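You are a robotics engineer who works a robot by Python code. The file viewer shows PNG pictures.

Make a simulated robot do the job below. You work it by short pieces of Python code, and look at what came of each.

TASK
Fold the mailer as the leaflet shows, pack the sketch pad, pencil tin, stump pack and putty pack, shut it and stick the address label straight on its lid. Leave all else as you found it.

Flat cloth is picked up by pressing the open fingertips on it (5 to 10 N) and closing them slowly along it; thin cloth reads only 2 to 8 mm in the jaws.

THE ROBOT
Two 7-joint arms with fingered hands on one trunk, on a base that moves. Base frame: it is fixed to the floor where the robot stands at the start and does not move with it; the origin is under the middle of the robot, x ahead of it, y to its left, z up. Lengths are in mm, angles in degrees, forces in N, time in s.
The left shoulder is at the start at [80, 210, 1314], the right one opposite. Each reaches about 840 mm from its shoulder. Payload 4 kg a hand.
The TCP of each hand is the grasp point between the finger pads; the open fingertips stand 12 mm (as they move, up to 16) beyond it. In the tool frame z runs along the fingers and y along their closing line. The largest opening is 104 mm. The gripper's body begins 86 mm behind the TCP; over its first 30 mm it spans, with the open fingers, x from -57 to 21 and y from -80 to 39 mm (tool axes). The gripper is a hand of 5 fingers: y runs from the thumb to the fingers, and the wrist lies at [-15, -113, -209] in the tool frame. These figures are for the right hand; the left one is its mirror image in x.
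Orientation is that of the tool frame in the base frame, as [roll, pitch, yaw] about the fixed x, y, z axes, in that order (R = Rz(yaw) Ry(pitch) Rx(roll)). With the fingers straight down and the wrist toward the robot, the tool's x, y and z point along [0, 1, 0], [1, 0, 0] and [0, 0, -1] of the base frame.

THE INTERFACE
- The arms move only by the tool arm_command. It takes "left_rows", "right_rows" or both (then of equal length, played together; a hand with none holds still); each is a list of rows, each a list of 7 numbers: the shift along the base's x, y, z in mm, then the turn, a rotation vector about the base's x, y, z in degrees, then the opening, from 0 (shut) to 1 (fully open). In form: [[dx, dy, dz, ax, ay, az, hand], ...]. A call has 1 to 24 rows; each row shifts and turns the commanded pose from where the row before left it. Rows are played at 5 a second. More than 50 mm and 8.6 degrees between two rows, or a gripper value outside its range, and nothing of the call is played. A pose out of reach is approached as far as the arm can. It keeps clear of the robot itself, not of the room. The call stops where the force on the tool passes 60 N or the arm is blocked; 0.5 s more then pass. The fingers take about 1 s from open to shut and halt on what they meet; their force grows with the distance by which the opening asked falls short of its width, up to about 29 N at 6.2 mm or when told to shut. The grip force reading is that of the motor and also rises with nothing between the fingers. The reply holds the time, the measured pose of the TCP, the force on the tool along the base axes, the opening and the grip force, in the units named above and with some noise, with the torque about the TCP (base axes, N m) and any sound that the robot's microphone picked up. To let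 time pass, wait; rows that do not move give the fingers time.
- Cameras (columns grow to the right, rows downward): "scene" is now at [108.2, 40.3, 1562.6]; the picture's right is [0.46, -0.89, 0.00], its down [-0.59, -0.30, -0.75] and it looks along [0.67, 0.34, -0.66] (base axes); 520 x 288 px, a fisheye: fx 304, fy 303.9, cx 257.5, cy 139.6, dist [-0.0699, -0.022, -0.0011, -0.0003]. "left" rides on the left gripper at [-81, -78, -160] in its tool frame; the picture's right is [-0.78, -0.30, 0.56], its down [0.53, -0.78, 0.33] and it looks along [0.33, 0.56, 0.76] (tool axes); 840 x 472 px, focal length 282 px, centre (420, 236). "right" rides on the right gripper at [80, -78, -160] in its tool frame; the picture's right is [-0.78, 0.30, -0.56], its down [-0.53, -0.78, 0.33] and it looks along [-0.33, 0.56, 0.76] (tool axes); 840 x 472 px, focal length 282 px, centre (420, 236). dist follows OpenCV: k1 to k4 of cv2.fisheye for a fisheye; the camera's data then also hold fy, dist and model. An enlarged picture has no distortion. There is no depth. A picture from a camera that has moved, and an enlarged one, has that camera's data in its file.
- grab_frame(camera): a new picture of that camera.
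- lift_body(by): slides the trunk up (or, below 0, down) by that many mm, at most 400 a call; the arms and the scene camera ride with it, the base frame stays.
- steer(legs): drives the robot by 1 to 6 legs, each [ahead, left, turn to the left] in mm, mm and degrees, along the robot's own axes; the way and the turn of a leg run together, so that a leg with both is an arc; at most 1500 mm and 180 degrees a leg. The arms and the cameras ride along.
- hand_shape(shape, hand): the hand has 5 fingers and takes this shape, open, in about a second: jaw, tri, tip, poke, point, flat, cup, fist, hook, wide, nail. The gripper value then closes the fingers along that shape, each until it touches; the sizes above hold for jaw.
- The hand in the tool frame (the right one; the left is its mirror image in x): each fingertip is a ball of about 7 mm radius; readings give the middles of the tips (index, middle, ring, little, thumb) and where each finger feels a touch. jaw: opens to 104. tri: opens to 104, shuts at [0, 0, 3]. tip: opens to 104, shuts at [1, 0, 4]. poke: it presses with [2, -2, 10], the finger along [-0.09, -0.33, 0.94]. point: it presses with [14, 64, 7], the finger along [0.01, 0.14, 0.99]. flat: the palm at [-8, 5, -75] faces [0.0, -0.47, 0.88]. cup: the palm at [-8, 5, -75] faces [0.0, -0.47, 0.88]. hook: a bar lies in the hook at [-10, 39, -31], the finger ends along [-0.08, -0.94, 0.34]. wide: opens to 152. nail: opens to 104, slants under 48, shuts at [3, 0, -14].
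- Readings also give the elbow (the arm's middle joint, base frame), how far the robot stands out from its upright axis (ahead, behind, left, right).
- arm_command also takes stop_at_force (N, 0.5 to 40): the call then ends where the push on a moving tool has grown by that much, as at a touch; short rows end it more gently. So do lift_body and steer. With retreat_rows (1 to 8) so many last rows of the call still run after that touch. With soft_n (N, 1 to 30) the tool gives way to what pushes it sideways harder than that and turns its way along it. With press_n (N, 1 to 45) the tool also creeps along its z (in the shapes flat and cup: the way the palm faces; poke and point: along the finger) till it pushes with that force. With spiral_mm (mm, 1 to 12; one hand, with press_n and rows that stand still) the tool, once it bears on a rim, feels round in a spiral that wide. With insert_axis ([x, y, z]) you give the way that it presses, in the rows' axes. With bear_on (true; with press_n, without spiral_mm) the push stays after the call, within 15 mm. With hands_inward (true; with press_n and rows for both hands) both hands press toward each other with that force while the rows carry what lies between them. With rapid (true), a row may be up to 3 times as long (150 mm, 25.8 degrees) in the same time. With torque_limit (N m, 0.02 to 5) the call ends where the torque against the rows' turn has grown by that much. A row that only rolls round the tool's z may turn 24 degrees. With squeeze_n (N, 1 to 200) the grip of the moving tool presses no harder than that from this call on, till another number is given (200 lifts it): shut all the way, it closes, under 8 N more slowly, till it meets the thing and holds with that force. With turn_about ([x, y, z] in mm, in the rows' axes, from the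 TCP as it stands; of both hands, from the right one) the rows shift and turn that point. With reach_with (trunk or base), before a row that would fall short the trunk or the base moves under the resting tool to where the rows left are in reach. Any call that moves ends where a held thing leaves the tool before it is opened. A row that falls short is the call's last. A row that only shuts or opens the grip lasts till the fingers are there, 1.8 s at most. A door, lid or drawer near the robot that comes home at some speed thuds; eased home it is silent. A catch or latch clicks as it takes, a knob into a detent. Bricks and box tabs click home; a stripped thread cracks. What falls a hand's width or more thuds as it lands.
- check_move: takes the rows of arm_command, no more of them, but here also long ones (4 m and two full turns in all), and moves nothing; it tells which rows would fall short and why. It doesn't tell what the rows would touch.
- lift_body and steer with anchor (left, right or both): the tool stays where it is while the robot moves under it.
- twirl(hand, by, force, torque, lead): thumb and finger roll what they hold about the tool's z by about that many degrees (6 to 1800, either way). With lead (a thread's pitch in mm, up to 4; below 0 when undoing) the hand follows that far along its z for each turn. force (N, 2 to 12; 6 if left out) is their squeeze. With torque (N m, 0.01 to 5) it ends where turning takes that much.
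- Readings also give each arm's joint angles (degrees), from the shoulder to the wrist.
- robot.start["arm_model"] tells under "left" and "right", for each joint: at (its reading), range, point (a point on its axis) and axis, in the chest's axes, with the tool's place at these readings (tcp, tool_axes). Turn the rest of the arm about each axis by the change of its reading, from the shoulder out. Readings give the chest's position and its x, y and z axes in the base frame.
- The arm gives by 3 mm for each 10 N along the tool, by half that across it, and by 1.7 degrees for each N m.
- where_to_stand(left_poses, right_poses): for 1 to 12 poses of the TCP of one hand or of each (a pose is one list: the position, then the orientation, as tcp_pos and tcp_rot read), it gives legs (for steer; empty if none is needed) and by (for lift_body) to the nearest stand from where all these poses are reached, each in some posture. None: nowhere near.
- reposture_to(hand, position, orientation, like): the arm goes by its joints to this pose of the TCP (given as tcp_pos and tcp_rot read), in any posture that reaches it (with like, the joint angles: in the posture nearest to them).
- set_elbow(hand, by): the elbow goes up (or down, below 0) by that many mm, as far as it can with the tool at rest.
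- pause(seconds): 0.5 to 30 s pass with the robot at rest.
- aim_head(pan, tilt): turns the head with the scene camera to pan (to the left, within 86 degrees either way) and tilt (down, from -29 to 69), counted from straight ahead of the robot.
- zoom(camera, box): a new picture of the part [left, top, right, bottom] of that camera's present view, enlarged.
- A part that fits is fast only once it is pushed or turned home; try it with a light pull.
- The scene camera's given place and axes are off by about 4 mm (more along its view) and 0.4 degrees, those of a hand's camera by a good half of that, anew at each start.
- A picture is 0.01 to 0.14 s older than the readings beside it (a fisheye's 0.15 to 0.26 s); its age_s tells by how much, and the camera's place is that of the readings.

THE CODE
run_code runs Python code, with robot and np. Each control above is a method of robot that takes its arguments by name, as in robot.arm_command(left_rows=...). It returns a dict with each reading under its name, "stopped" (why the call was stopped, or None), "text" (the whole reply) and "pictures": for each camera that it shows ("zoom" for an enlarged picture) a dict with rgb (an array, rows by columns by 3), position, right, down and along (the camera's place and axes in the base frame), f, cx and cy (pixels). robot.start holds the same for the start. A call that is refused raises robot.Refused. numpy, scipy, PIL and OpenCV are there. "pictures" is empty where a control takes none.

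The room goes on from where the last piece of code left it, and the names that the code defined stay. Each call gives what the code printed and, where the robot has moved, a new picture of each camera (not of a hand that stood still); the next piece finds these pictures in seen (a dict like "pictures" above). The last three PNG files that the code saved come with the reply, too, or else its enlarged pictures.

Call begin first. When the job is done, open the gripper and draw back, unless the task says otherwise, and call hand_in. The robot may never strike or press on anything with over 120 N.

Request:
begin()

```text
The code runs in /workdir/runs/start0.
clock: 0.0
left_tcp_pos: [273.9, 362.3, 1024.0]
left_tcp_rot: [-180.0, 0.1, 89.9]
left_force: [-1.3, -0.5, 0.4]
left_torque: [0.03, 0.0, 0.02]
left_gripper_width: 103.6
left_gripper_force: 0.0
left_shape: jaw
left_fingertips: [[-6.4, 57.8, 2.9], [10.9, 59.1, 3.7], [27.7, 60.1, 0.1], [42.5, 57.0, -18.6], [1.0, -59.2, 3.0]]
left_joint angles: [-7.2, -0.4, 71.6, 133.4, 36.0, -110.8, -44.4]
left_elbow: [70.4, 196.1, 1016.0]
right_tcp_pos: [422.3, 77.7, 979.9]
right_tcp_rot: [-179.8, 0.1, 89.9]
right_force: [0.1, 0.1, -0.7]
right_torque: [-0.01, 0.02, 0.01]
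right_gripper_width: 103.6
right_gripper_force: 0.1
right_shape: jaw
right_fingertips: [[6.5, 57.9, 2.8], [-11.2, 59.4, 4.0], [-28.1, 58.2, 0.0], [-43.1, 57.2, -19.1], [0.4, -59.1, 2.5]]
right_joint angles: [-50.5, 23.0, 0.3, 95.3, -27.7, -92.2, 42.6]
right_elbow: [140.7, -133.0, 1030.4]
trunk travel left (down, up): [-689.0, 151.0]
robot x, y, heading: [3.4, -2.8, 0.1]
stands out: [497.0, 270.0, 427.0, 300.0]
chest position: [1.7, 1.3, 1313.8]
chest axes: [[1.0, 0.0, -0.0014], [0.0, 1.0, -0.001], [0.0014, 0.001, 1.0]]
head pan, tilt: [27.1, 41.0]
at 0 s; pictures: scene, right, left
```

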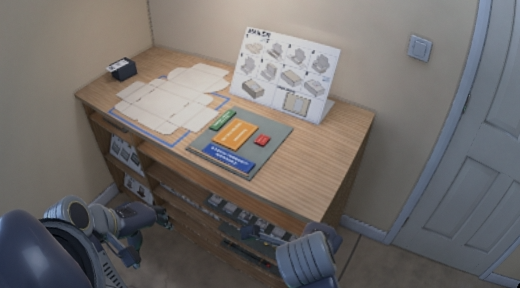

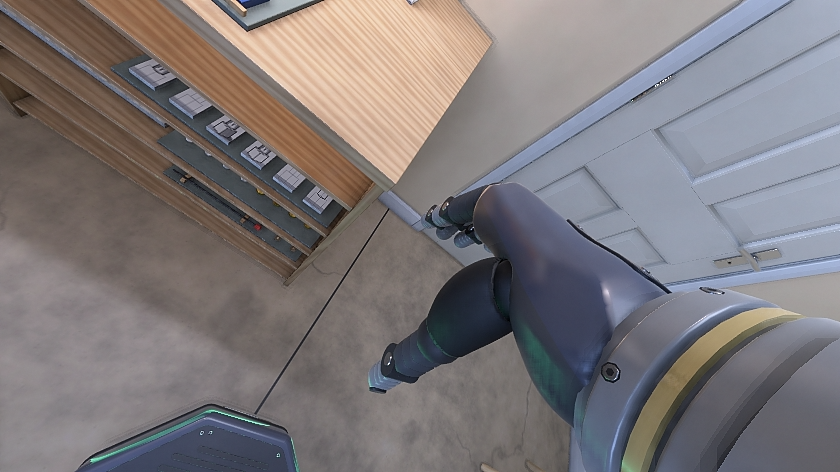

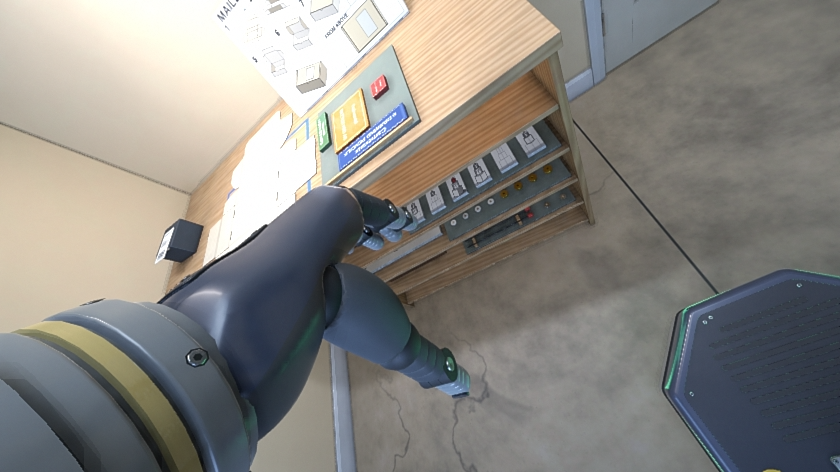

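```python
print(robot.start.keys())
s=robot.start['pictures']['scene']
print({k:v for k,v in s.items() if k!='rgb'})
print(robot.start['arm_model'])
r=robot.zoom(camera='scene',box=[225,20,345,130])
r=robot.zoom(camera='scene',box=[95,50,245,150])
r=robot.zoom(camera='scene',box=[180,100,300,185])
```

```text
dict_keys(['stopped', 'text', 'clock', 'left_tcp_pos', 'left_tcp_rot', 'left_force', 'left_torque', 'left_gripper_width', 'left_gripper_force', 'left_shape', 'left_fingertips', 'left_joint angles', 'left_elbow', 'right_tcp_pos', 'right_tcp_rot', 'right_force', 'right_torque', 'right_gripper_width', 'right_gripper_force', 'right_shape', 'right_fingertips', 'right_joint angles', 'right_elbow', 'trunk travel left (down, up)', 'robot x, y, heading', 'stands out', 'chest position', 'chest axes', 'head pan, tilt', 'pictures', 'arm_model'])
{'position': array([ 108.2,   40.3, 1562.6]), 'right': array([ 4.554e-01, -8.903e-01,  2.000e-04]), 'down': array([-0.5852, -0.2995, -0.7535]), 'along': array([ 0.6709,  0.343 , -0.6574]), 'f': 304.0, 'cx': 257.5, 'cy': 139.6, 'fy': 303.9, 'dist': array([-0.0699, -0.022 , -0.0011, -0.0003]), 'model': 'fisheye', 'age_s': 0.211}
{'left': {'at': [-7.2, -0.43, 71.62, 133.42, 35.95, -110.81, -44.45], 'range': [[-107.0, 107.0], [-66.0, 124.0], [-147.0, 147.0], [2.0, 147.0], [-164.0, 164.0], [-115.0, 115.0], [-172.0, 172.0]], 'point': [[78.0, 208.7, 70.4], [78.1, 208.7, 0.4], [77.6, 208.9, -89.6], [67.7, 191.3, -299.6], [92.3, 241.6, -219.1], [157.1, 375.0, -79.0], [199.4, 375.1, -134.8]], 'axis': [[-0.0014, -0.001, 1.0], [-0.1254, -0.9921, -0.0011], [0.0059, -0.0019, 1.0], [0.902, -0.4317, -0.0062], [-0.3177, -0.6539, -0.6867], [0.5584, -0.7143, 0.4218], [-0.6034, -0.0008, 0.7974]], 'slides': [False, False, False, False, False, False, False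], 'tcp': [271.0, 360.2, -288.0], 'tool_axes': [[-0.0001, 1.0, 0.001], [1.0, 0.0001, 0.002], [0.002, 0.001, -1.0]]}, 'right': {'at': [-50.54, 22.97, 0.35, 95.31, -27.7, -92.21, 42.56], 'range': [[-107.0, 107.0], [-66.0, 124.0], [-147.0, 147.0], [2.0, 147.0], [-164.0, 164.0], [-115.0, 115.0], [-172.0, 172.0]], 'point': [[78.0, -211.3, 70.0], [78.1, -211.3, 0.0], [100.6, -184.1, -82.8], [141.1, -134.7, -283.8], [189.2, -77.2, -220.6], [304.2, 60.6, -123.6], [346.4, 60.7, -179.5]], 'axis': [[0.0014, 0.001, -1.0], [0.7721, -0.6355, 0.0005], [0.2494, 0.3022, -0.92], [0.7685, -0.6399, -0.0019], [0.5636, 0.6755, 0.4754], [0.5396, -0.7368, 0.4073], [0.6032, 0.0008, -0.7976]], 'slides': [False, False, False, False, False, False, False], 'tcp': [418.0, 75.8, -332.7], 'tool_axes': [[-0.0002, 1.0, 0.0009], [1.0, 0.0002, 0.0017], [0.0017, 0.0009, -1.0]]}}
at 0 s; pictures: 002_zoom.png, 003_zoom.png, 004_zoom.png
```

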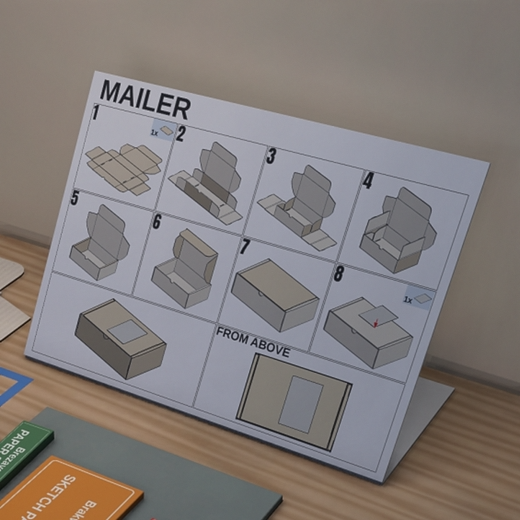

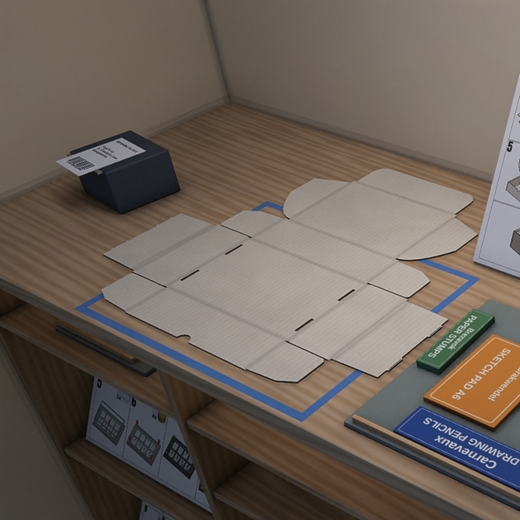

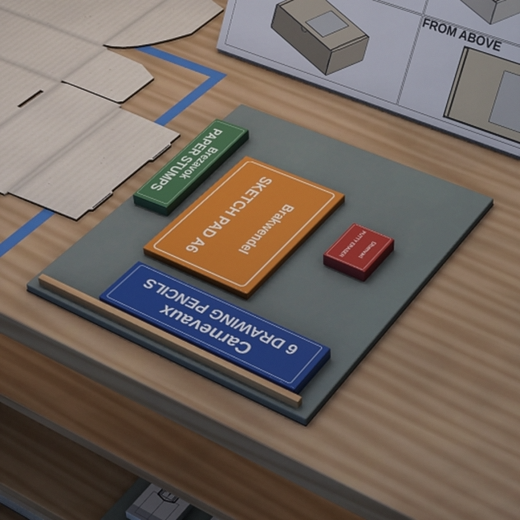

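```python
from PIL import Image
import cv2
def save(img,name):
    Image.fromarray(img).save(name)
def zoom(box,cam='scene'):
    return robot.zoom(camera=cam,box=[float(b) for b in box])['pictures']['zoom']
a=zoom([240,38,290,88]);b=zoom([280,42,332,94]);c=zoom([232,62,332,132])
```

```text
at 0 s; pictures: 005_zoom.png, 006_zoom.png, 007_zoom.png
```

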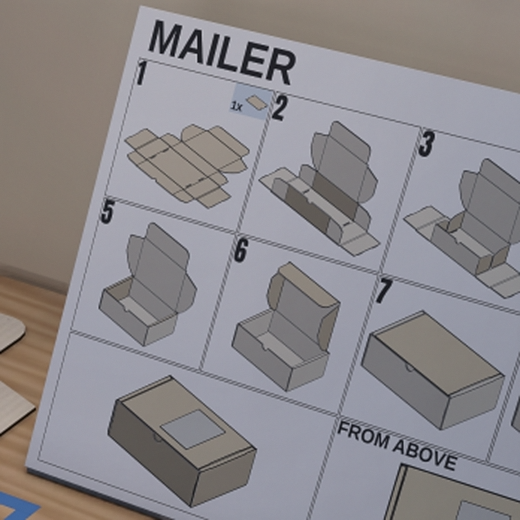

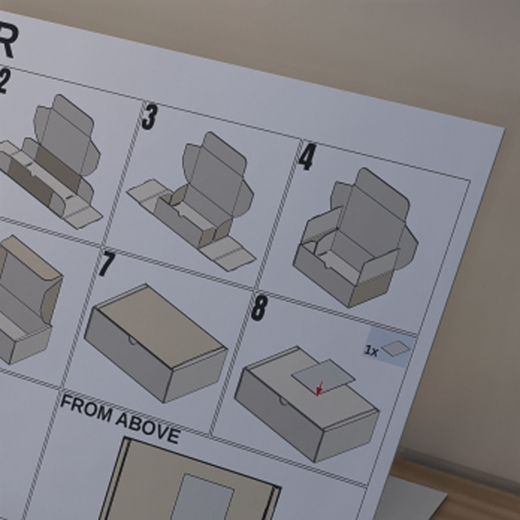

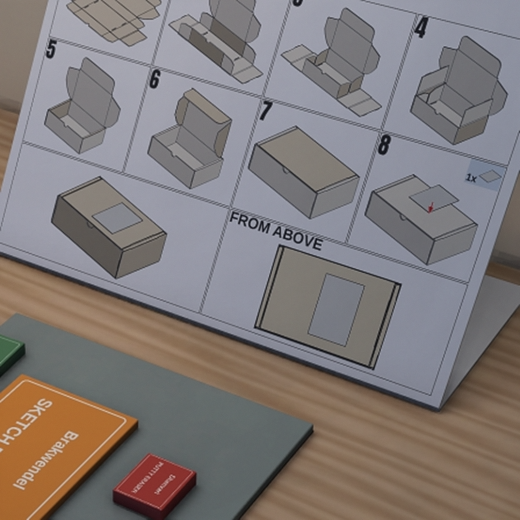

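```python
from scipy.spatial.transform import Rotation as Rot
np.set_printoptions(precision=1,suppress=True,linewidth=150)
def ray(p,u,v):
    x=(u-p['cx'])/p['f']; y=(v-p['cy'])/p.get('fy',p['f'])
    if p.get('model')=='fisheye':
        k=p['dist']; rd=np.hypot(x,y); th=rd
        for _ in range(20):
            th=th-(th*(1+k[0]*th**2+k[1]*th**4+k[2]*th**6+k[3]*th**8)-rd)/(1+3*k[0]*th**2+5*k[1]*th**4+7*k[2]*th**6+9*k[3]*th**8)
        s=np.tan(th)/rd if rd>1e-9 else 1
        x*=s;y*=s
    d=x*np.array(p['right'])+y*np.array(p['down'])+np.array(p['along'])
    return np.array(p['position'],float),d/np.linalg.norm(d)
def onz(p,u,v,z):
    o,d=ray(p,u,v); return o+d*(z-o[2])/d[2]
def proj(p,P):
    q=np.array(P,float)-p['position']; x=q@p['right'];y=q@p['down'];z=q@p['along']
    if p.get('model')=='fisheye':
        k=p['dist']; r=np.hypot(x,y); th=np.arctan2(r,z); rd=th*(1+k[0]*th**2+k[1]*th**4+k[2]*th**6+k[3]*th**8)
        return np.array([p['cx']+p['f']*rd*x/r,p['cy']+p.get('fy',p['f'])*rd*y/r])
    return np.array([p['cx']+p['f']*x/z,p['cy']+p.get('fy',p['f'])*y/z])
def tri(*obs):
    A=np.zeros((3,3));b=np.zeros(3);rs=[]
    for p,u,v in obs:
        o,d=ray(p,u,v);M=np.eye(3)-np.outer(d,d);A+=M;b+=M@o;rs.append((o,M))
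    X=np.linalg.solve(A,b)
    return X,[round(float(np.linalg.norm(M@(X-o))),1) for o,M in rs]
P0=robot.start['pictures']
print(tri((P0['scene'],320,222),(P0['right'],393,183),(P0['left'],561,35)))
print(tri((P0['scene'],375,112),(P0['right'],493,41)))
print(tri((P0['scene'],249,180),(P0['right'],247,30),(P0['left'],421,120)))
for uv in [(320,222),(375,112),(75,94),(154,47),(110,110),(172,146),(229,98),(160,78)]:
    print(uv,onz(P0['scene'],*uv,850))
```

```text
(array([608.3,  94.9, 839.9]), [0.6, 1.1, 0.5])
(array([1220.3,   39.5,  849.9]), [6.2, 6.2])
(array([649. , 338.7, 857.4]), [6.7, 6.2, 0.9])
(320, 222) [600.7  93.8 850. ]
(375, 112) [1226.   45.  850.]
(75, 94) [ 720.  1460.2  850. ]
(154, 47) [1331.2 1402.   850. ]
(110, 110) [ 712.3 1102.   850. ]
(172, 146) [664.2 669.8 850. ]
(229, 98) [1021.3  644.4  850. ]
(160, 78) [1032.  1064.2  850. ]
at 0 s; pictures: none, as the robot has not moved
```

```python
def brief(r,hs=('left','right')):
    s=f"t={r['clock']} stop={r['stopped']} "
    for h in hs:
        if h+'_tcp_pos' in r:
            s+=f"\n {h}: p={r[h+'_tcp_pos']} r={r[h+'_tcp_rot']} F={r[h+'_force']} T={r[h+'_torque']} w={r[h+'_gripper_width']} gf={r[h+'_gripper_force']}"
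    print(s)
r=robot.steer(legs=[[60,620,-5]])
print(r['text'])
r=robot.aim_head(pan=8,tilt=42)
```

```text
clock: 3.9
left_tcp_pos: [382.1, 961.8, 1023.6]
left_tcp_rot: [-179.8, 0.1, 85.8]
left_force: [0.0, 0.2, -0.7]
left_torque: [-0.02, 0.04, -0.04]
left_gripper_width: 103.6
left_gripper_force: 0.0
left_shape: jaw
left_fingertips: [[-6.4, 57.8, 2.9], [10.9, 59.1, 3.7], [27.7, 60.1, 0.1], [42.5, 57.0, -18.6], [1.0, -59.2, 3.0]]
left_joint angles: [-7.3, -0.3, 71.6, 133.5, 35.8, -111.0, -44.4]
left_elbow: [166.4, 805.2, 1015.6]
right_tcp_pos: [509.6, 668.8, 979.6]
right_tcp_rot: [-179.8, 0.0, 85.8]
right_force: [0.5, -0.3, -0.3]
right_torque: [-0.02, 0.01, 0.0]
right_gripper_width: 103.6
right_gripper_force: 0.1
right_shape: jaw
right_fingertips: [[6.5, 57.9, 2.8], [-11.2, 59.4, 4.0], [-28.1, 58.2, 0.0], [-43.1, 57.2, -19.1], [0.4, -59.1, 2.5]]
right_joint angles: [-50.5, 23.1, 0.4, 95.2, -27.7, -92.3, 42.5]
right_elbow: [216.8, 478.7, 1030.7]
trunk travel left (down, up): [-689.0, 151.0]
robot x, y, heading: [83.1, 622.6, -4.3]
stands out: [497.0, 270.0, 426.0, 301.0]
chest position: [84.6, 622.7, 1313.8]
chest axes: [[0.9973, -0.0729, -0.001], [0.0729, 0.9973, -0.0002], [0.0011, 0.0001, 1.0]]
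head pan, tilt: [27.1, 41.0]
at 5 s; pictures: scene, right, left
```

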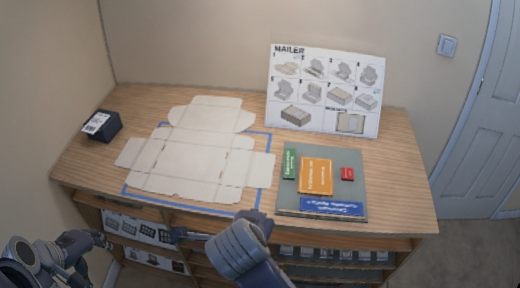

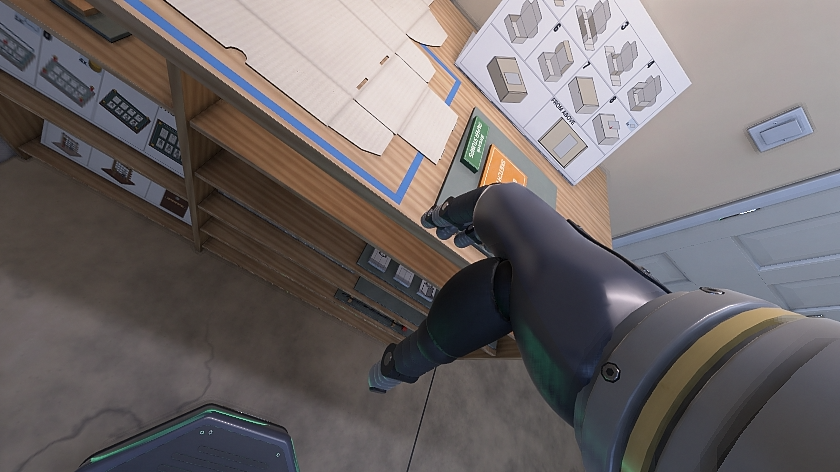

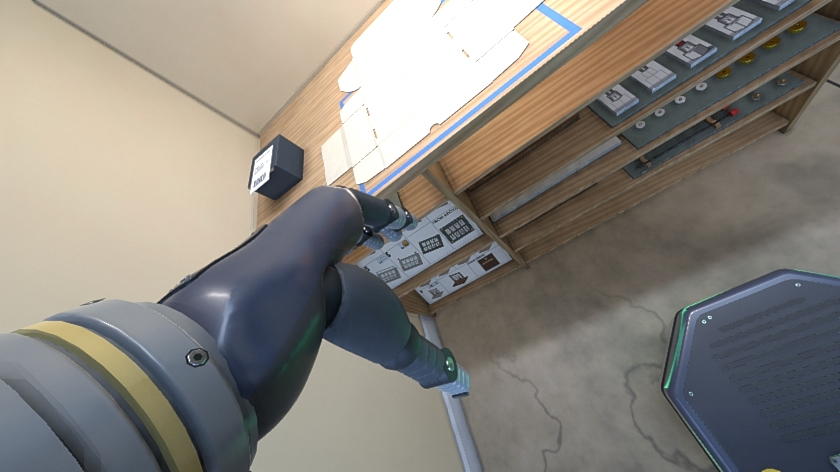

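```python
S1=seen
a=zoom([268,40,330,102]);b=zoom([324,46,386,108]);c=zoom([300,92,380,145])
```

```text
at 5 s; pictures: 011_zoom.png, 012_zoom.png, 013_zoom.png
```

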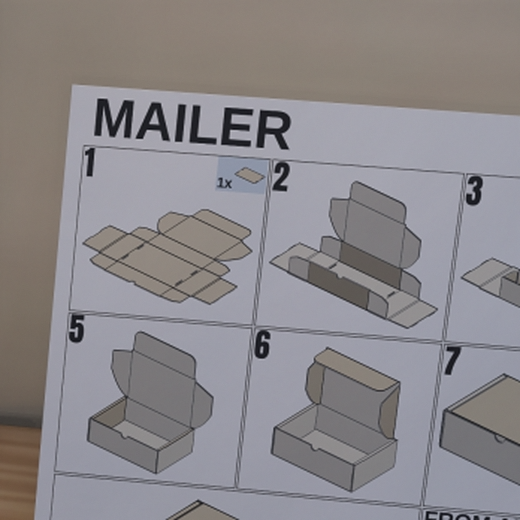

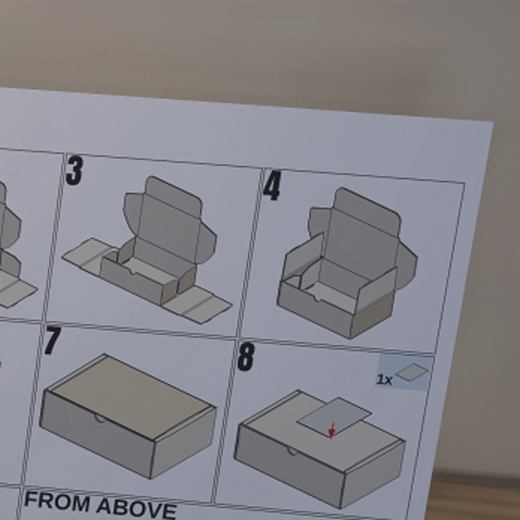

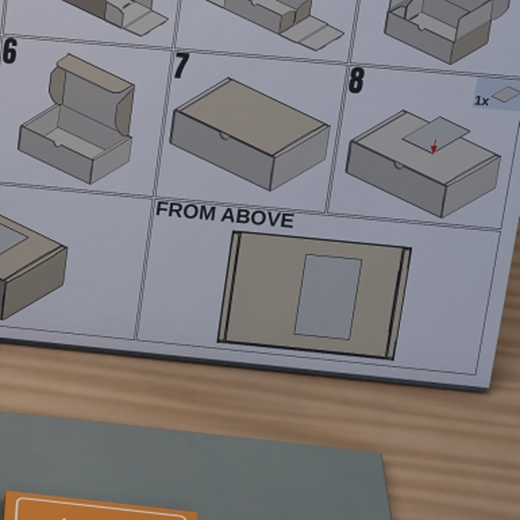

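```python
ZB1=zoom([110,80,285,230]);ZL1=zoom([72,98,132,158]);ZG1=zoom([270,132,375,230])
```

```text
at 5 s; pictures: 014_zoom.png, 015_zoom.png, 016_zoom.png
```

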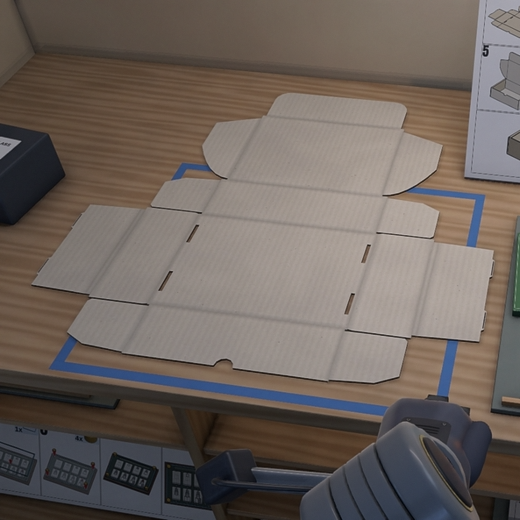

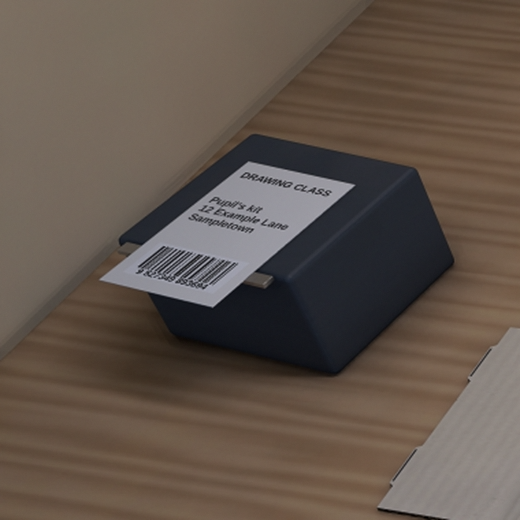

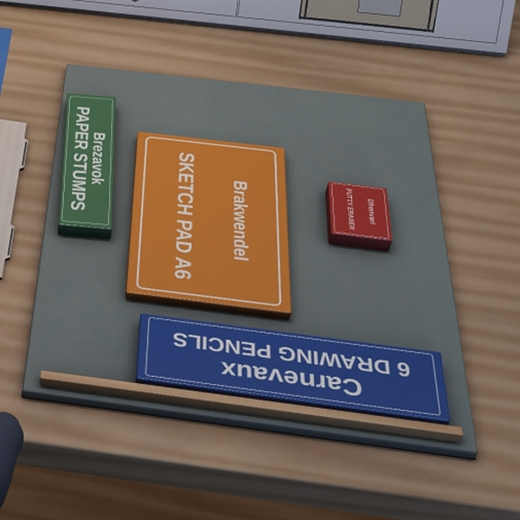

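```python
def projv(p,P):
    q=P-np.array(p['position']); x=q@p['right'];y=q@p['down'];z=q@p['along']
    if p.get('model')=='fisheye':
        k=p['dist']; r=np.hypot(x,y)+1e-9; th=np.arctan2(r,z); rd=th*(1+k[0]*th**2+k[1]*th**4+k[2]*th**6+k[3]*th**8)
        return p['cx']+p['f']*rd*x/r,p['cy']+p.get('fy',p['f'])*rd*y/r
    z=np.where(z>1,z,np.nan)
    return p['cx']+p['f']*x/z,p['cy']+p.get('fy',p['f'])*y/z
def top(p,z,x0,x1,y0,y1,s=1.5,grid=50,O=np.zeros(2),yaw=0):
    # image: up = +x, left = +y
    xs=np.arange(x1,x0,-1/s); ys=np.arange(y1,y0,-1/s)
    X,Y=np.meshgrid(xs,ys,indexing='ij')
    c,sn=np.cos(np.radians(yaw)),np.sin(np.radians(yaw))
    P=np.stack([O[0]+c*X-sn*Y,O[1]+sn*X+c*Y,np.full_like(X,z)],-1)
    u,v=projv(p,P)
    im=cv2.remap(np.ascontiguousarray(p['rgb']),np.nan_to_num(u,nan=-9).astype(np.float32),np.nan_to_num(v,nan=-9).astype(np.float32),cv2.INTER_CUBIC)
    if grid:
        ov=im.copy()
        for x in np.arange(np.ceil(x0/grid)*grid,x1,grid):
            r=int(round((x1-x)*s)); cv2.line(ov,(0,r),(im.shape[1],r),(0,255,255),1); cv2.putText(im,str(int(x)),(2,r-2),0,0.4,(255,255,0),1);cv2.putText(ov,str(int(x)),(2,r-2),0,0.4,(255,255,0),1)
        for y in np.arange(np.ceil(y0/grid)*grid,y1,grid):
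            r=int(round((y1-y)*s)); cv2.line(ov,(r,0),(r,im.shape[0]),(0,255,255),1); cv2.putText(im,str(int(y)),(r+2,12),0,0.4,(255,255,0),1);cv2.putText(ov,str(int(y)),(r+2,12),0,0.4,(255,255,0),1)
        im=cv2.addWeighted(im,0.7,ov,0.3,0)
    return im
print(tri((ZB1,225,361),(S1['right'],234,50),(S1['left'],434,126)))
print(tri((S1['scene'],437,232),(P0['scene'],320,222),(P0['right'],393,183),(P0['left'],561,35)))
print(tri((S1['scene'],257,217),(S1['right'],399,204),(S1['left'],581,29),))
print(tri((ZB1,376,383),(S1['right'],381,156),(S1['left'],529,42),))
save(top(ZB1,845,600,1250,520,1220,s=1.4),'t.png')
```

```text
(array([712. , 900.9, 861.9]), [2.5, 2.3, 0.4])
(array([609. ,  94.9, 838.8]), [0.8, 0.5, 1.2, 0.7])
(array([665.3, 660.2, 849.4]), [0.5, 1.4, 1.0])
(array([673.3, 725.1, 892. ]), [5.4, 10.5, 5.9])
at 5 s; pictures: t.png
```

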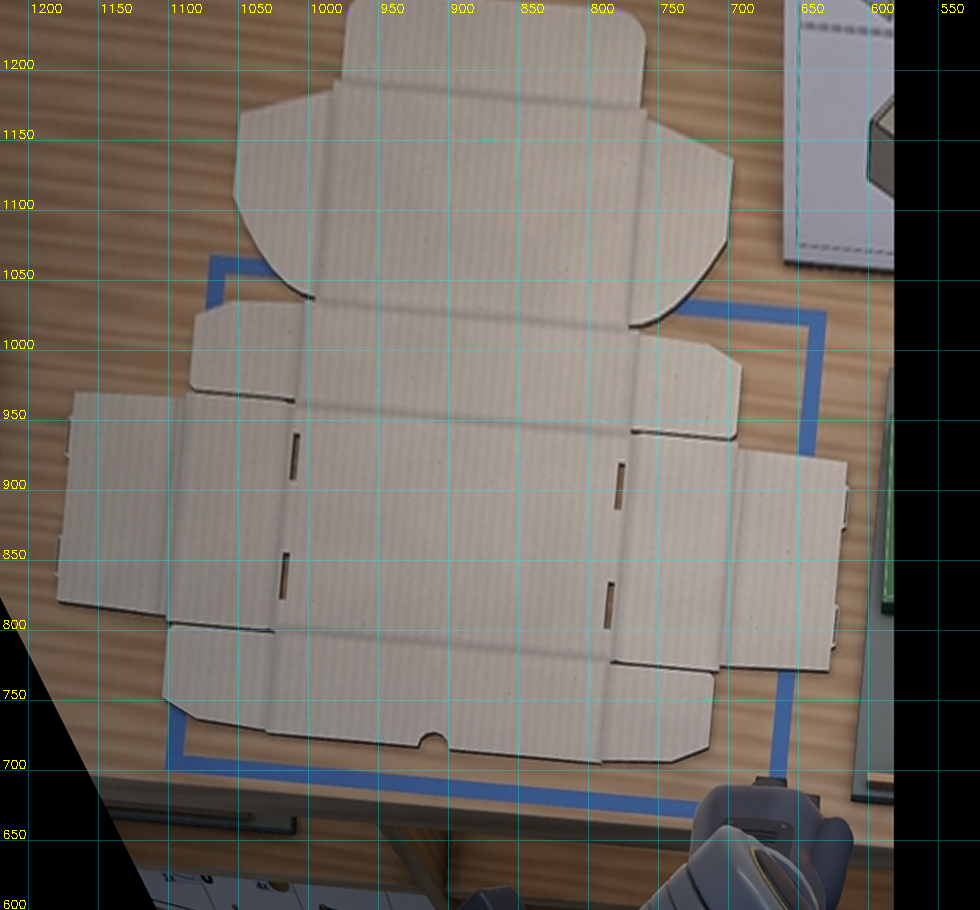

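```python
def st():
    return robot.pause(seconds=0.5)
def goto_base(x,y,h,**k):
    r=st(); X,Y,H=r['robot x, y, heading']
    c,s=np.cos(np.radians(H)),np.sin(np.radians(H))
    dx,dy=x-X,y-Y
    return robot.steer(legs=[[float(c*dx+s*dy),float(-s*dx+c*dy),float(h-H)]],**k)
r=goto_base(270,940,-4.7)
print(r['text'])
r=robot.aim_head(pan=0,tilt=52)
```

```text
clock: 8.5
left_tcp_pos: [572.2, 1270.0, 1024.5]
left_tcp_rot: [-179.9, 0.2, 85.2]
left_force: [-0.7, -0.1, 0.0]
left_torque: [-0.02, 0.0, 0.02]
left_gripper_width: 103.6
left_gripper_force: 0.1
left_shape: jaw
left_fingertips: [[-6.4, 57.8, 2.9], [10.9, 59.1, 3.7], [27.7, 60.1, 0.1], [42.5, 57.0, -18.6], [1.0, -59.2, 3.0]]
left_joint angles: [-7.2, -0.2, 71.7, 133.4, 35.8, -111.0, -44.5]
left_elbow: [355.3, 1118.6, 1012.9]
right_tcp_pos: [695.2, 973.6, 979.9]
right_tcp_rot: [-179.9, 0.3, 85.2]
right_force: [0.2, -0.3, 0.4]
right_torque: [-0.01, 0.01, 0.04]
right_gripper_width: 103.6
right_gripper_force: 0.0
right_shape: jaw
right_fingertips: [[6.5, 57.9, 2.8], [-11.2, 59.4, 4.0], [-28.1, 58.2, 0.0], [-43.1, 57.2, -19.1], [0.4, -59.1, 2.5]]
right_joint angles: [-50.5, 23.1, 0.3, 95.1, -27.7, -92.3, 42.5]
right_elbow: [401.2, 787.8, 1029.5]
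trunk travel left (down, up): [-689.0, 151.0]
robot x, y, heading: [268.2, 933.9, -5.0]
stands out: [498.0, 270.0, 428.0, 299.0]
chest position: [269.8, 934.6, 1313.5]
chest axes: [[0.9964, -0.0846, -0.0018], [0.0846, 0.9964, -0.0017], [0.0019, 0.0015, 1.0]]
head pan, tilt: [8.1, 42.0]
at 10 s; pictures: scene, right, left
```

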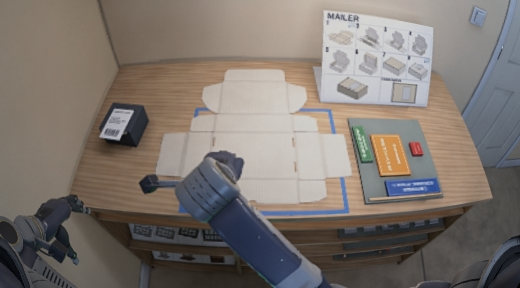

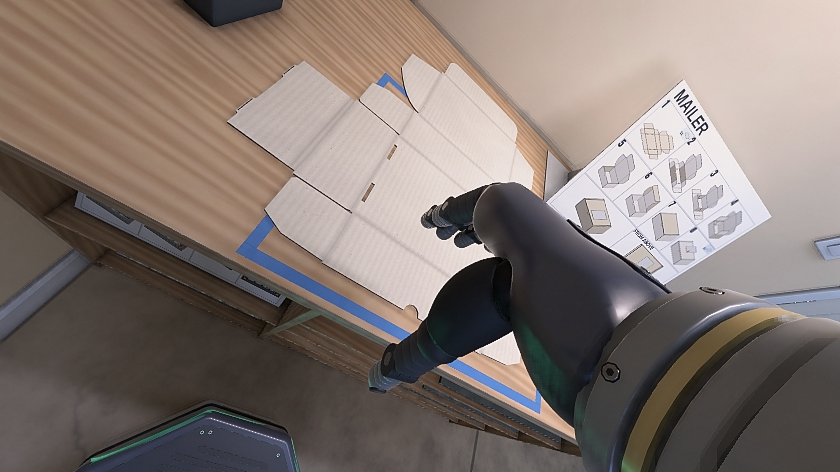

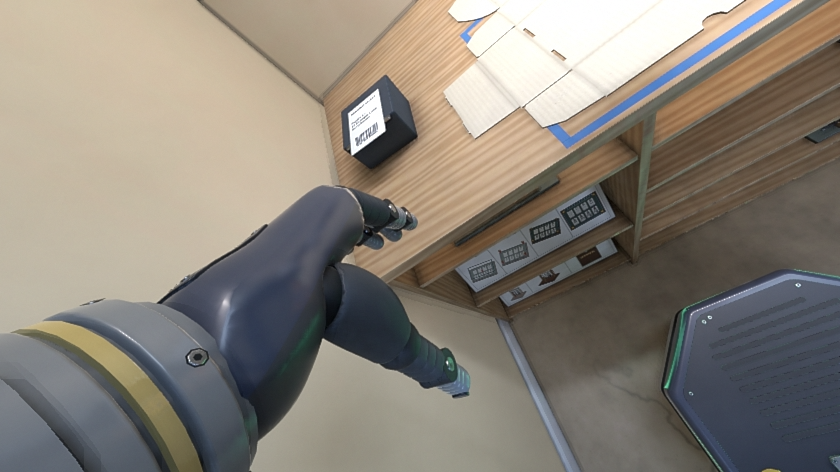

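```python
S2=seen
ZR=zoom([215,40,435,260],'right'); ZL=zoom([430,0,630,160],'left'); ZS=zoom([145,100,245,200],'scene')
print(ZR['rgb'].shape,ZL['rgb'].shape,ZS['rgb'].shape)
```

```text
(472, 840, 3) (472, 840, 3) (520, 520, 3)
at 10 s; pictures: 021_zoom.png, 022_zoom.png, 023_zoom.png
```

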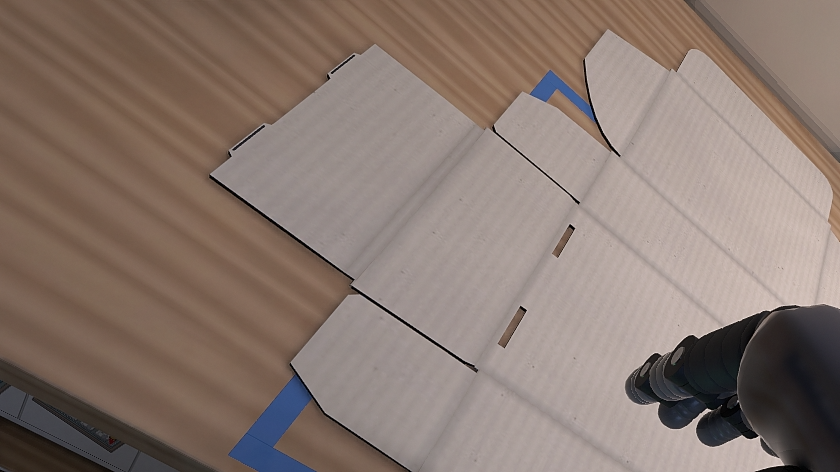

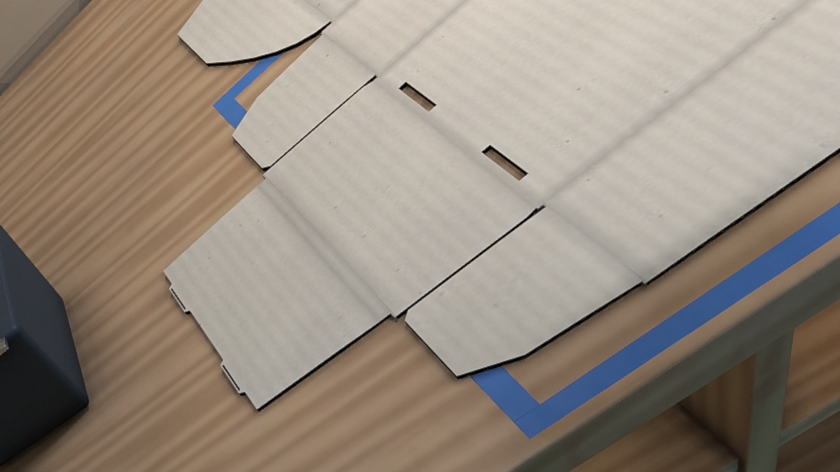

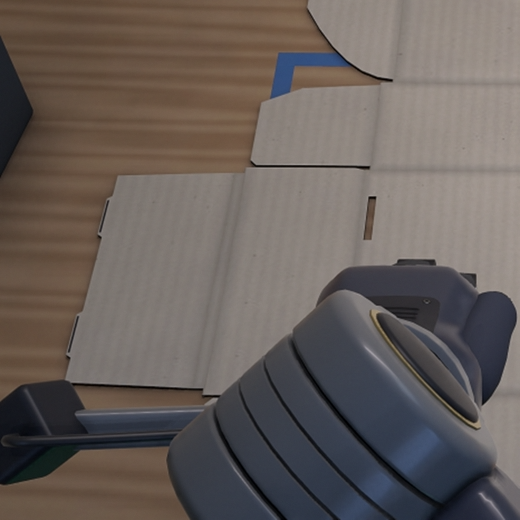

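```python
pts={
'tape FL':((ZR,229,455),(ZL,529,438)),
'tape BL':((ZR,550,70),(ZL,212,106),(ZS,279,53)),
'inner front corner':((ZR,210,175),(ZL,257,408),(ZS,66,381)),
'inner back corner':((ZR,375,44),(ZL,164,271),(ZS,118,175)),
'side top front':((ZR,352,287),(ZL,396,318),(ZS,204,394)),
'side top back':((ZR,486,129),(ZL,264,177),(ZS,246,168)),
'front ear tip':((ZR,291,363),(ZL,457,376)),
'front ear ch':((ZR,324,412),(ZL,525,355)),
'floor FL':((ZR,477,369),(ZL,543,206)),
'floor BL':((ZR,579,202),(ZL,376,76),(ZS,370,167)),
'lid BL':((ZR,620,155),(ZL,331,22),(ZS,392,79)),
'dust':((ZR,584,59),(ZL,207,64)),
'back ear':((ZR,523,92),(ZL,233,137),(ZS,261,102)),
}
for k,v in pts.items(): print(k,*tri(*v))
```

```text
tape FL [ 708.9 1091.   842.3] [0.7, 0.7]
tape BL [1057.8 1061.   853.3] [6.0, 2.1, 4.5]
inner front corner [ 817.  1165.9  856.1] [6.2, 0.5, 5.8]
inner back corner [ 959.9 1152.7  856.4] [6.5, 1.5, 5.9]
side top front [ 801.6 1090.7  856.6] [5.9, 1.7, 4.3]
side top back [ 958.7 1076.6  856. ] [5.7, 2.0, 4.2]
front ear tip [ 759.5 1090.7  843.4] [0.7, 0.7]
front ear ch [ 743.6 1067.3  845. ] [0.3, 0.3]
floor FL [ 806.9 1011.2  843. ] [0.5, 0.5]
floor BL [ 952.6 1002.2  857.4] [4.1, 2.2, 2.3]
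lid BL [1024.5  987.7  856.6] [4.5, 2.2, 3.5]
dust [1129.2 1035.9  834.8] [0.6, 0.6]
back ear [1011.9 1069.4  856.3] [6.2, 2.5, 5.0]
at 10 s; pictures: none, as the robot has not moved
```

```python
print(tri((S2['right'],211,432),(S2['left'],710,318)),tri((S2['right'],212,404),(S2['left'],677,310)))
YAW=-4.7; OT=np.array([868.,895.,0.])
RT=Rot.from_euler('z',YAW,degrees=True).as_matrix()
def T2B(p): return OT+RT@np.array(p,float)
def B2T(p): return RT.T@(np.array(p,float)-OT)
R0=np.array([[0,1,0],[1,0,0],[0,0,-1.]])
def rx(a): return Rot.from_euler('x',a,degrees=True).as_matrix()
def ry(a): return Rot.from_euler('y',a,degrees=True).as_matrix()
def rz(a): return Rot.from_euler('z',a,degrees=True).as_matrix()
LAST={}
GRIP={'left':1.0,'right':1.0}
def upd(r):
    LAST.update({k:v for k,v in r.items() if k!='pictures'}); return r
def pose(h,r=None):
    r=r or LAST
    return B2T(r[h+'_tcp_pos']),RT.T@Rot.from_euler('xyz',r[h+'_tcp_rot'],degrees=True).as_matrix()
def tips(h,r=None):
    r=r or LAST
    p,R=pose(h,r); return p+np.array(r[h+'_fingertips'])@R.T
def st(s=0.5): return upd(robot.pause(seconds=s))
def show(hs=('left','right'),r=None):
    r=r or LAST
    print(f"t={r['clock']} stop={r['stopped']}",{k:v for k,v in r.items() if 'sound' in k or 'touch' in k or 'heard' in k})
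    for h in hs:
        p,R=pose(h,r)
        print(' ',h,'p',p,'ypr',Rot.from_matrix(R@R0.T).as_euler('ZYX',degrees=True),'F',RT.T@np.array(r[h+'_force']),'w',r[h+'_gripper_width'],'gf',r[h+'_gripper_force'],'el',B2T(r[h+'_elbow']))
def ori(yaw=0,pitch=0,roll=0): return rz(yaw)@ry(pitch)@rx(roll)@R0
def seg_n(p0,Ra,p1,Rb,v,w):
    return max(1,int(np.ceil(np.linalg.norm(p1-p0)/v)),int(np.ceil(np.degrees(Rot.from_matrix(Rb@Ra.T).magnitude())/w)))
def mkrows(h,ps,start=None):
    p,R=start if start is not None else pose(h); rows=[]
    for q in ps:
        P,Q=np.array(q[0],float),q[1]; g=q[2] if len(q)>2 and q[2] is not None else GRIP[h]
        rows.append([*map(float,RT@(P-p)),*map(float,RT@Rot.from_matrix(Q@R.T).as_rotvec(degrees=True)),float(g)])
        p,R=P,Q
    return rows
def interp(p0,Ra,p1,Rb,n):
    rv=Rot.from_matrix(Rb@Ra.T).as_rotvec()
    return [(p0+(p1-p0)*(i/n),Rot.from_rotvec(rv*i/n).as_matrix()@Ra) for i in range(1,n+1)]
def play(paths,**k):
    n=max(len(v) for v in paths.values())
    rows={h:mkrows(h,list(v)+[v[-1]]*(n-len(v))) for h,v in paths.items()}
    for i in range(0,n,24):
        r=upd(robot.arm_command(**{h+'_rows':v[i:i+24] for h,v in rows.items()},**k))
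        for h,v in rows.items(): GRIP[h]=v[i:i+24][-1][6]
        if r['stopped']: print('STOP:',r['stopped']); break
    return r
def mv(left=None,right=None,v=35,w=7,n=None,**k):
    tg={h:t for h,t in (('left',left),('right',right)) if t is not None}
    T={}
    for h,t in tg.items():
        p0,Ra=pose(h); T[h]=(p0,Ra,np.array(t[0],float) if t[0] is not None else p0,t[1] if len(t)>1 and t[1] is not None else Ra)
        if len(t)>2: GRIP[h]=t[2]
    N=max([seg_n(*a,v,w) for a in T.values()]+[n or 1])
    return play({h:interp(*a,N) for h,a in T.items()},**k)
st(); show()
print(B2T([268.2,933.9,0]))
```

```text
(array([484.3, 987.3, 228.9]), [0.1, 0.1]) (array([ 530. , 1012.2,  161. ]), [1.7, 1.7])
t=10.1 stop=None {}
  left p [-325.8  348.  1025.2] ypr [-0.2  0.1  0. ] F [-0.2 -0.3 -0.6] w 103.6 gf 0.2 el [-529.3  180.8 1012.9]
  right p [-178.9   64.1  979.5] ypr [-0.1  0.1 -0.2] F [-0.4 -0.1 -0.4] w 103.6 gf 0.1 el [-456.4 -145.1 1029.5]
[-601.   -10.4    0. ]
at 10 s; pictures: scene
```

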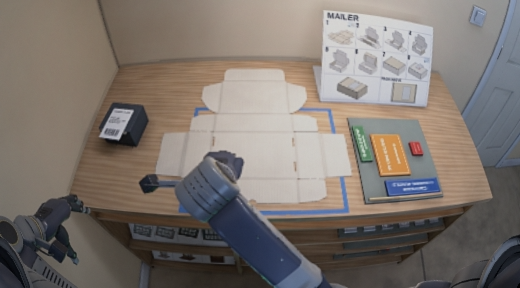

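```python
upd(robot.lift_body(by=60))
mv(left=([-230,260,1030],ori(0)),right=([-230,-260,1030],ori(0)))
upd(goto_base(*T2B([-540,0,0])[:2],YAW))
show(); print(LAST['left_joint angles'],LAST['right_joint angles'],LAST['stands out'],B2T(LAST['chest position']))
upd(robot.aim_head(pan=0,tilt=58));
```

```text
t=16.6 stop=None {}
  left p [-169.9  274.6 1029.5] ypr [ 0.2  0.3 -0.2] F [ 1.2  0.6 -0.5] w 103.6 gf 0.0 el [-535.2  221.6 1081.8]
  right p [-163.2 -250.  1027.8] ypr [0.3 0.2 0.1] F [ 0.8 -0.1  0.1] w 103.9 gf 0.0 el [-533.1 -226.6 1082.8]
[-20.8, -11.5, 40.9, 127.0, 17.9, -82.2, -13.8] [-17.4, -11.7, 30.4, 127.5, 12.5, -80.8, -8.5] [451.0, 270.0, 338.0, 310.0] [-534.2   -1.5 1373.7]
at 18 s; pictures: scene, right, left
```

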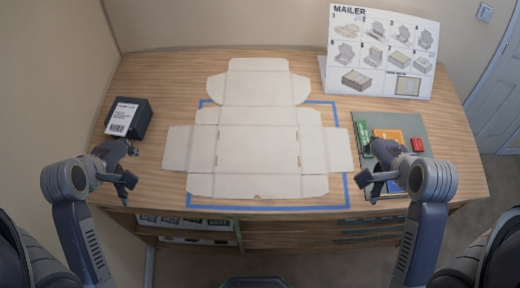

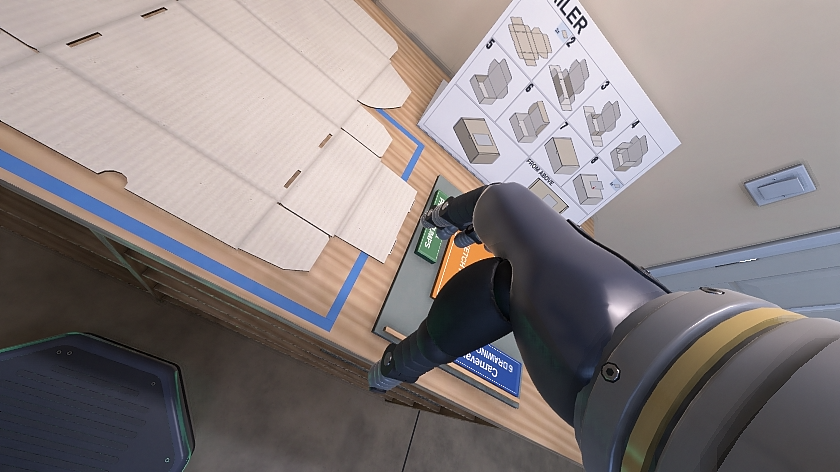

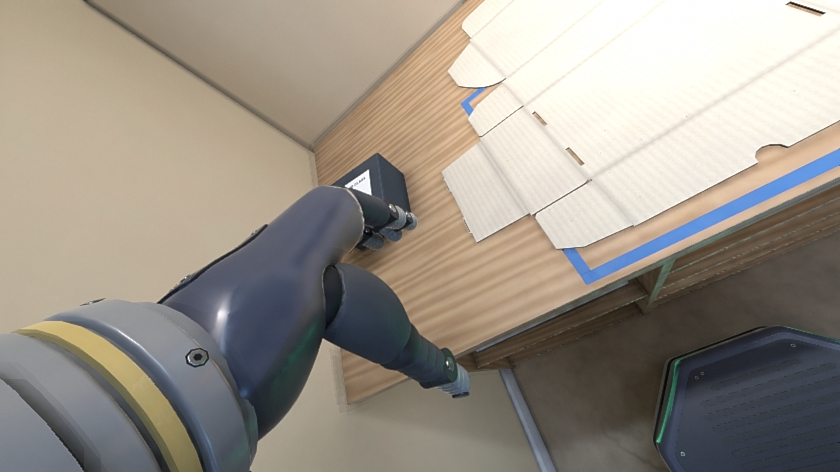

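```python
CAL=[]
def grab(c): return robot.grab_frame(camera=c)['pictures'][c]
def add(c):
    CAL.append((c,grab(c)))
for c in ('left','right','scene'): add(c)
CAL.append(('scene',zoom([150,50,370,220])))
CAL.append(('scene',zoom([170,110,290,220])))
CAL.append(('scene',zoom([270,90,440,220])))
for L,R_ in [(([-60,230,980],ori(-25,0,0)),([-60,-230,980],ori(25,0,0))),
             (([-40,230,960],ori(20,0,0)),([-40,-230,960],ori(-20,0,0))),
             (([-130,220,1020],ori(-30,15,-15)),([-130,-220,1020],ori(30,15,15))),
             (([-150,240,960],ori(-10,-20,0)),([-150,-240,960],ori(10,-20,0)))]:
    mv(left=L,right=R_); st(); add('left'); add('right')
show()
for pan,tilt in [(-20,50),(20,50),(0,58)]:
    robot.aim_head(pan=pan,tilt=tilt); st(); add('scene')
    p=CAL[-1][1]; u,v=proj(p,T2B([0,0,848])); CAL.append(('scene',zoom([u-90,v-90,u+90,v+90])))
save(np.vstack([np.hstack([CAL[i][1]['rgb'][::2,::2],CAL[i+1][1]['rgb'][::2,::2]]) for i in (6,8,10,12)]),'t.png')
```

```text
t=27.5 stop=None {}
  left p [-150.4  238.3  957.4] ypr [-10.3 -20.1  -0.2] F [ 0.2 -0.6  0.2] w 103.6 gf 0.0 el [-623.2  255.  1126.4]
  right p [-152.4 -241.1  961.8] ypr [ 10.3 -20.1  -0.2] F [-0.4 -0.7  0.4] w 103.9 gf 0.0 el [-623.7 -237.1 1125.4]
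Traceback (most recent call last):
  File "code13", line 18, in <module>
    p=CAL[-1][1]; u,v=proj(p,T2B([0,0,848])); CAL.append(('scene',zoom([u-90,v-90,u+90,v+90])))
                                                                  ~~~~^^^^^^^^^^^^^^^^^^^^^^^
  File "code2", line 6, in zoom
    return robot.zoom(camera=cam,box=[float(b) for b in box])['pictures']['zoom']
           ~~~~~~~~~~^^^^^^^^^^^^^^^^^^^^^^^^^^^^^^^^^^^^^^^^
Refused: 293.4999544132351 is not a number from 0 to 288
at 29 s; pictures: scene, right, left, 035_zoom.png, 036_zoom.png, 037_zoom.png
```

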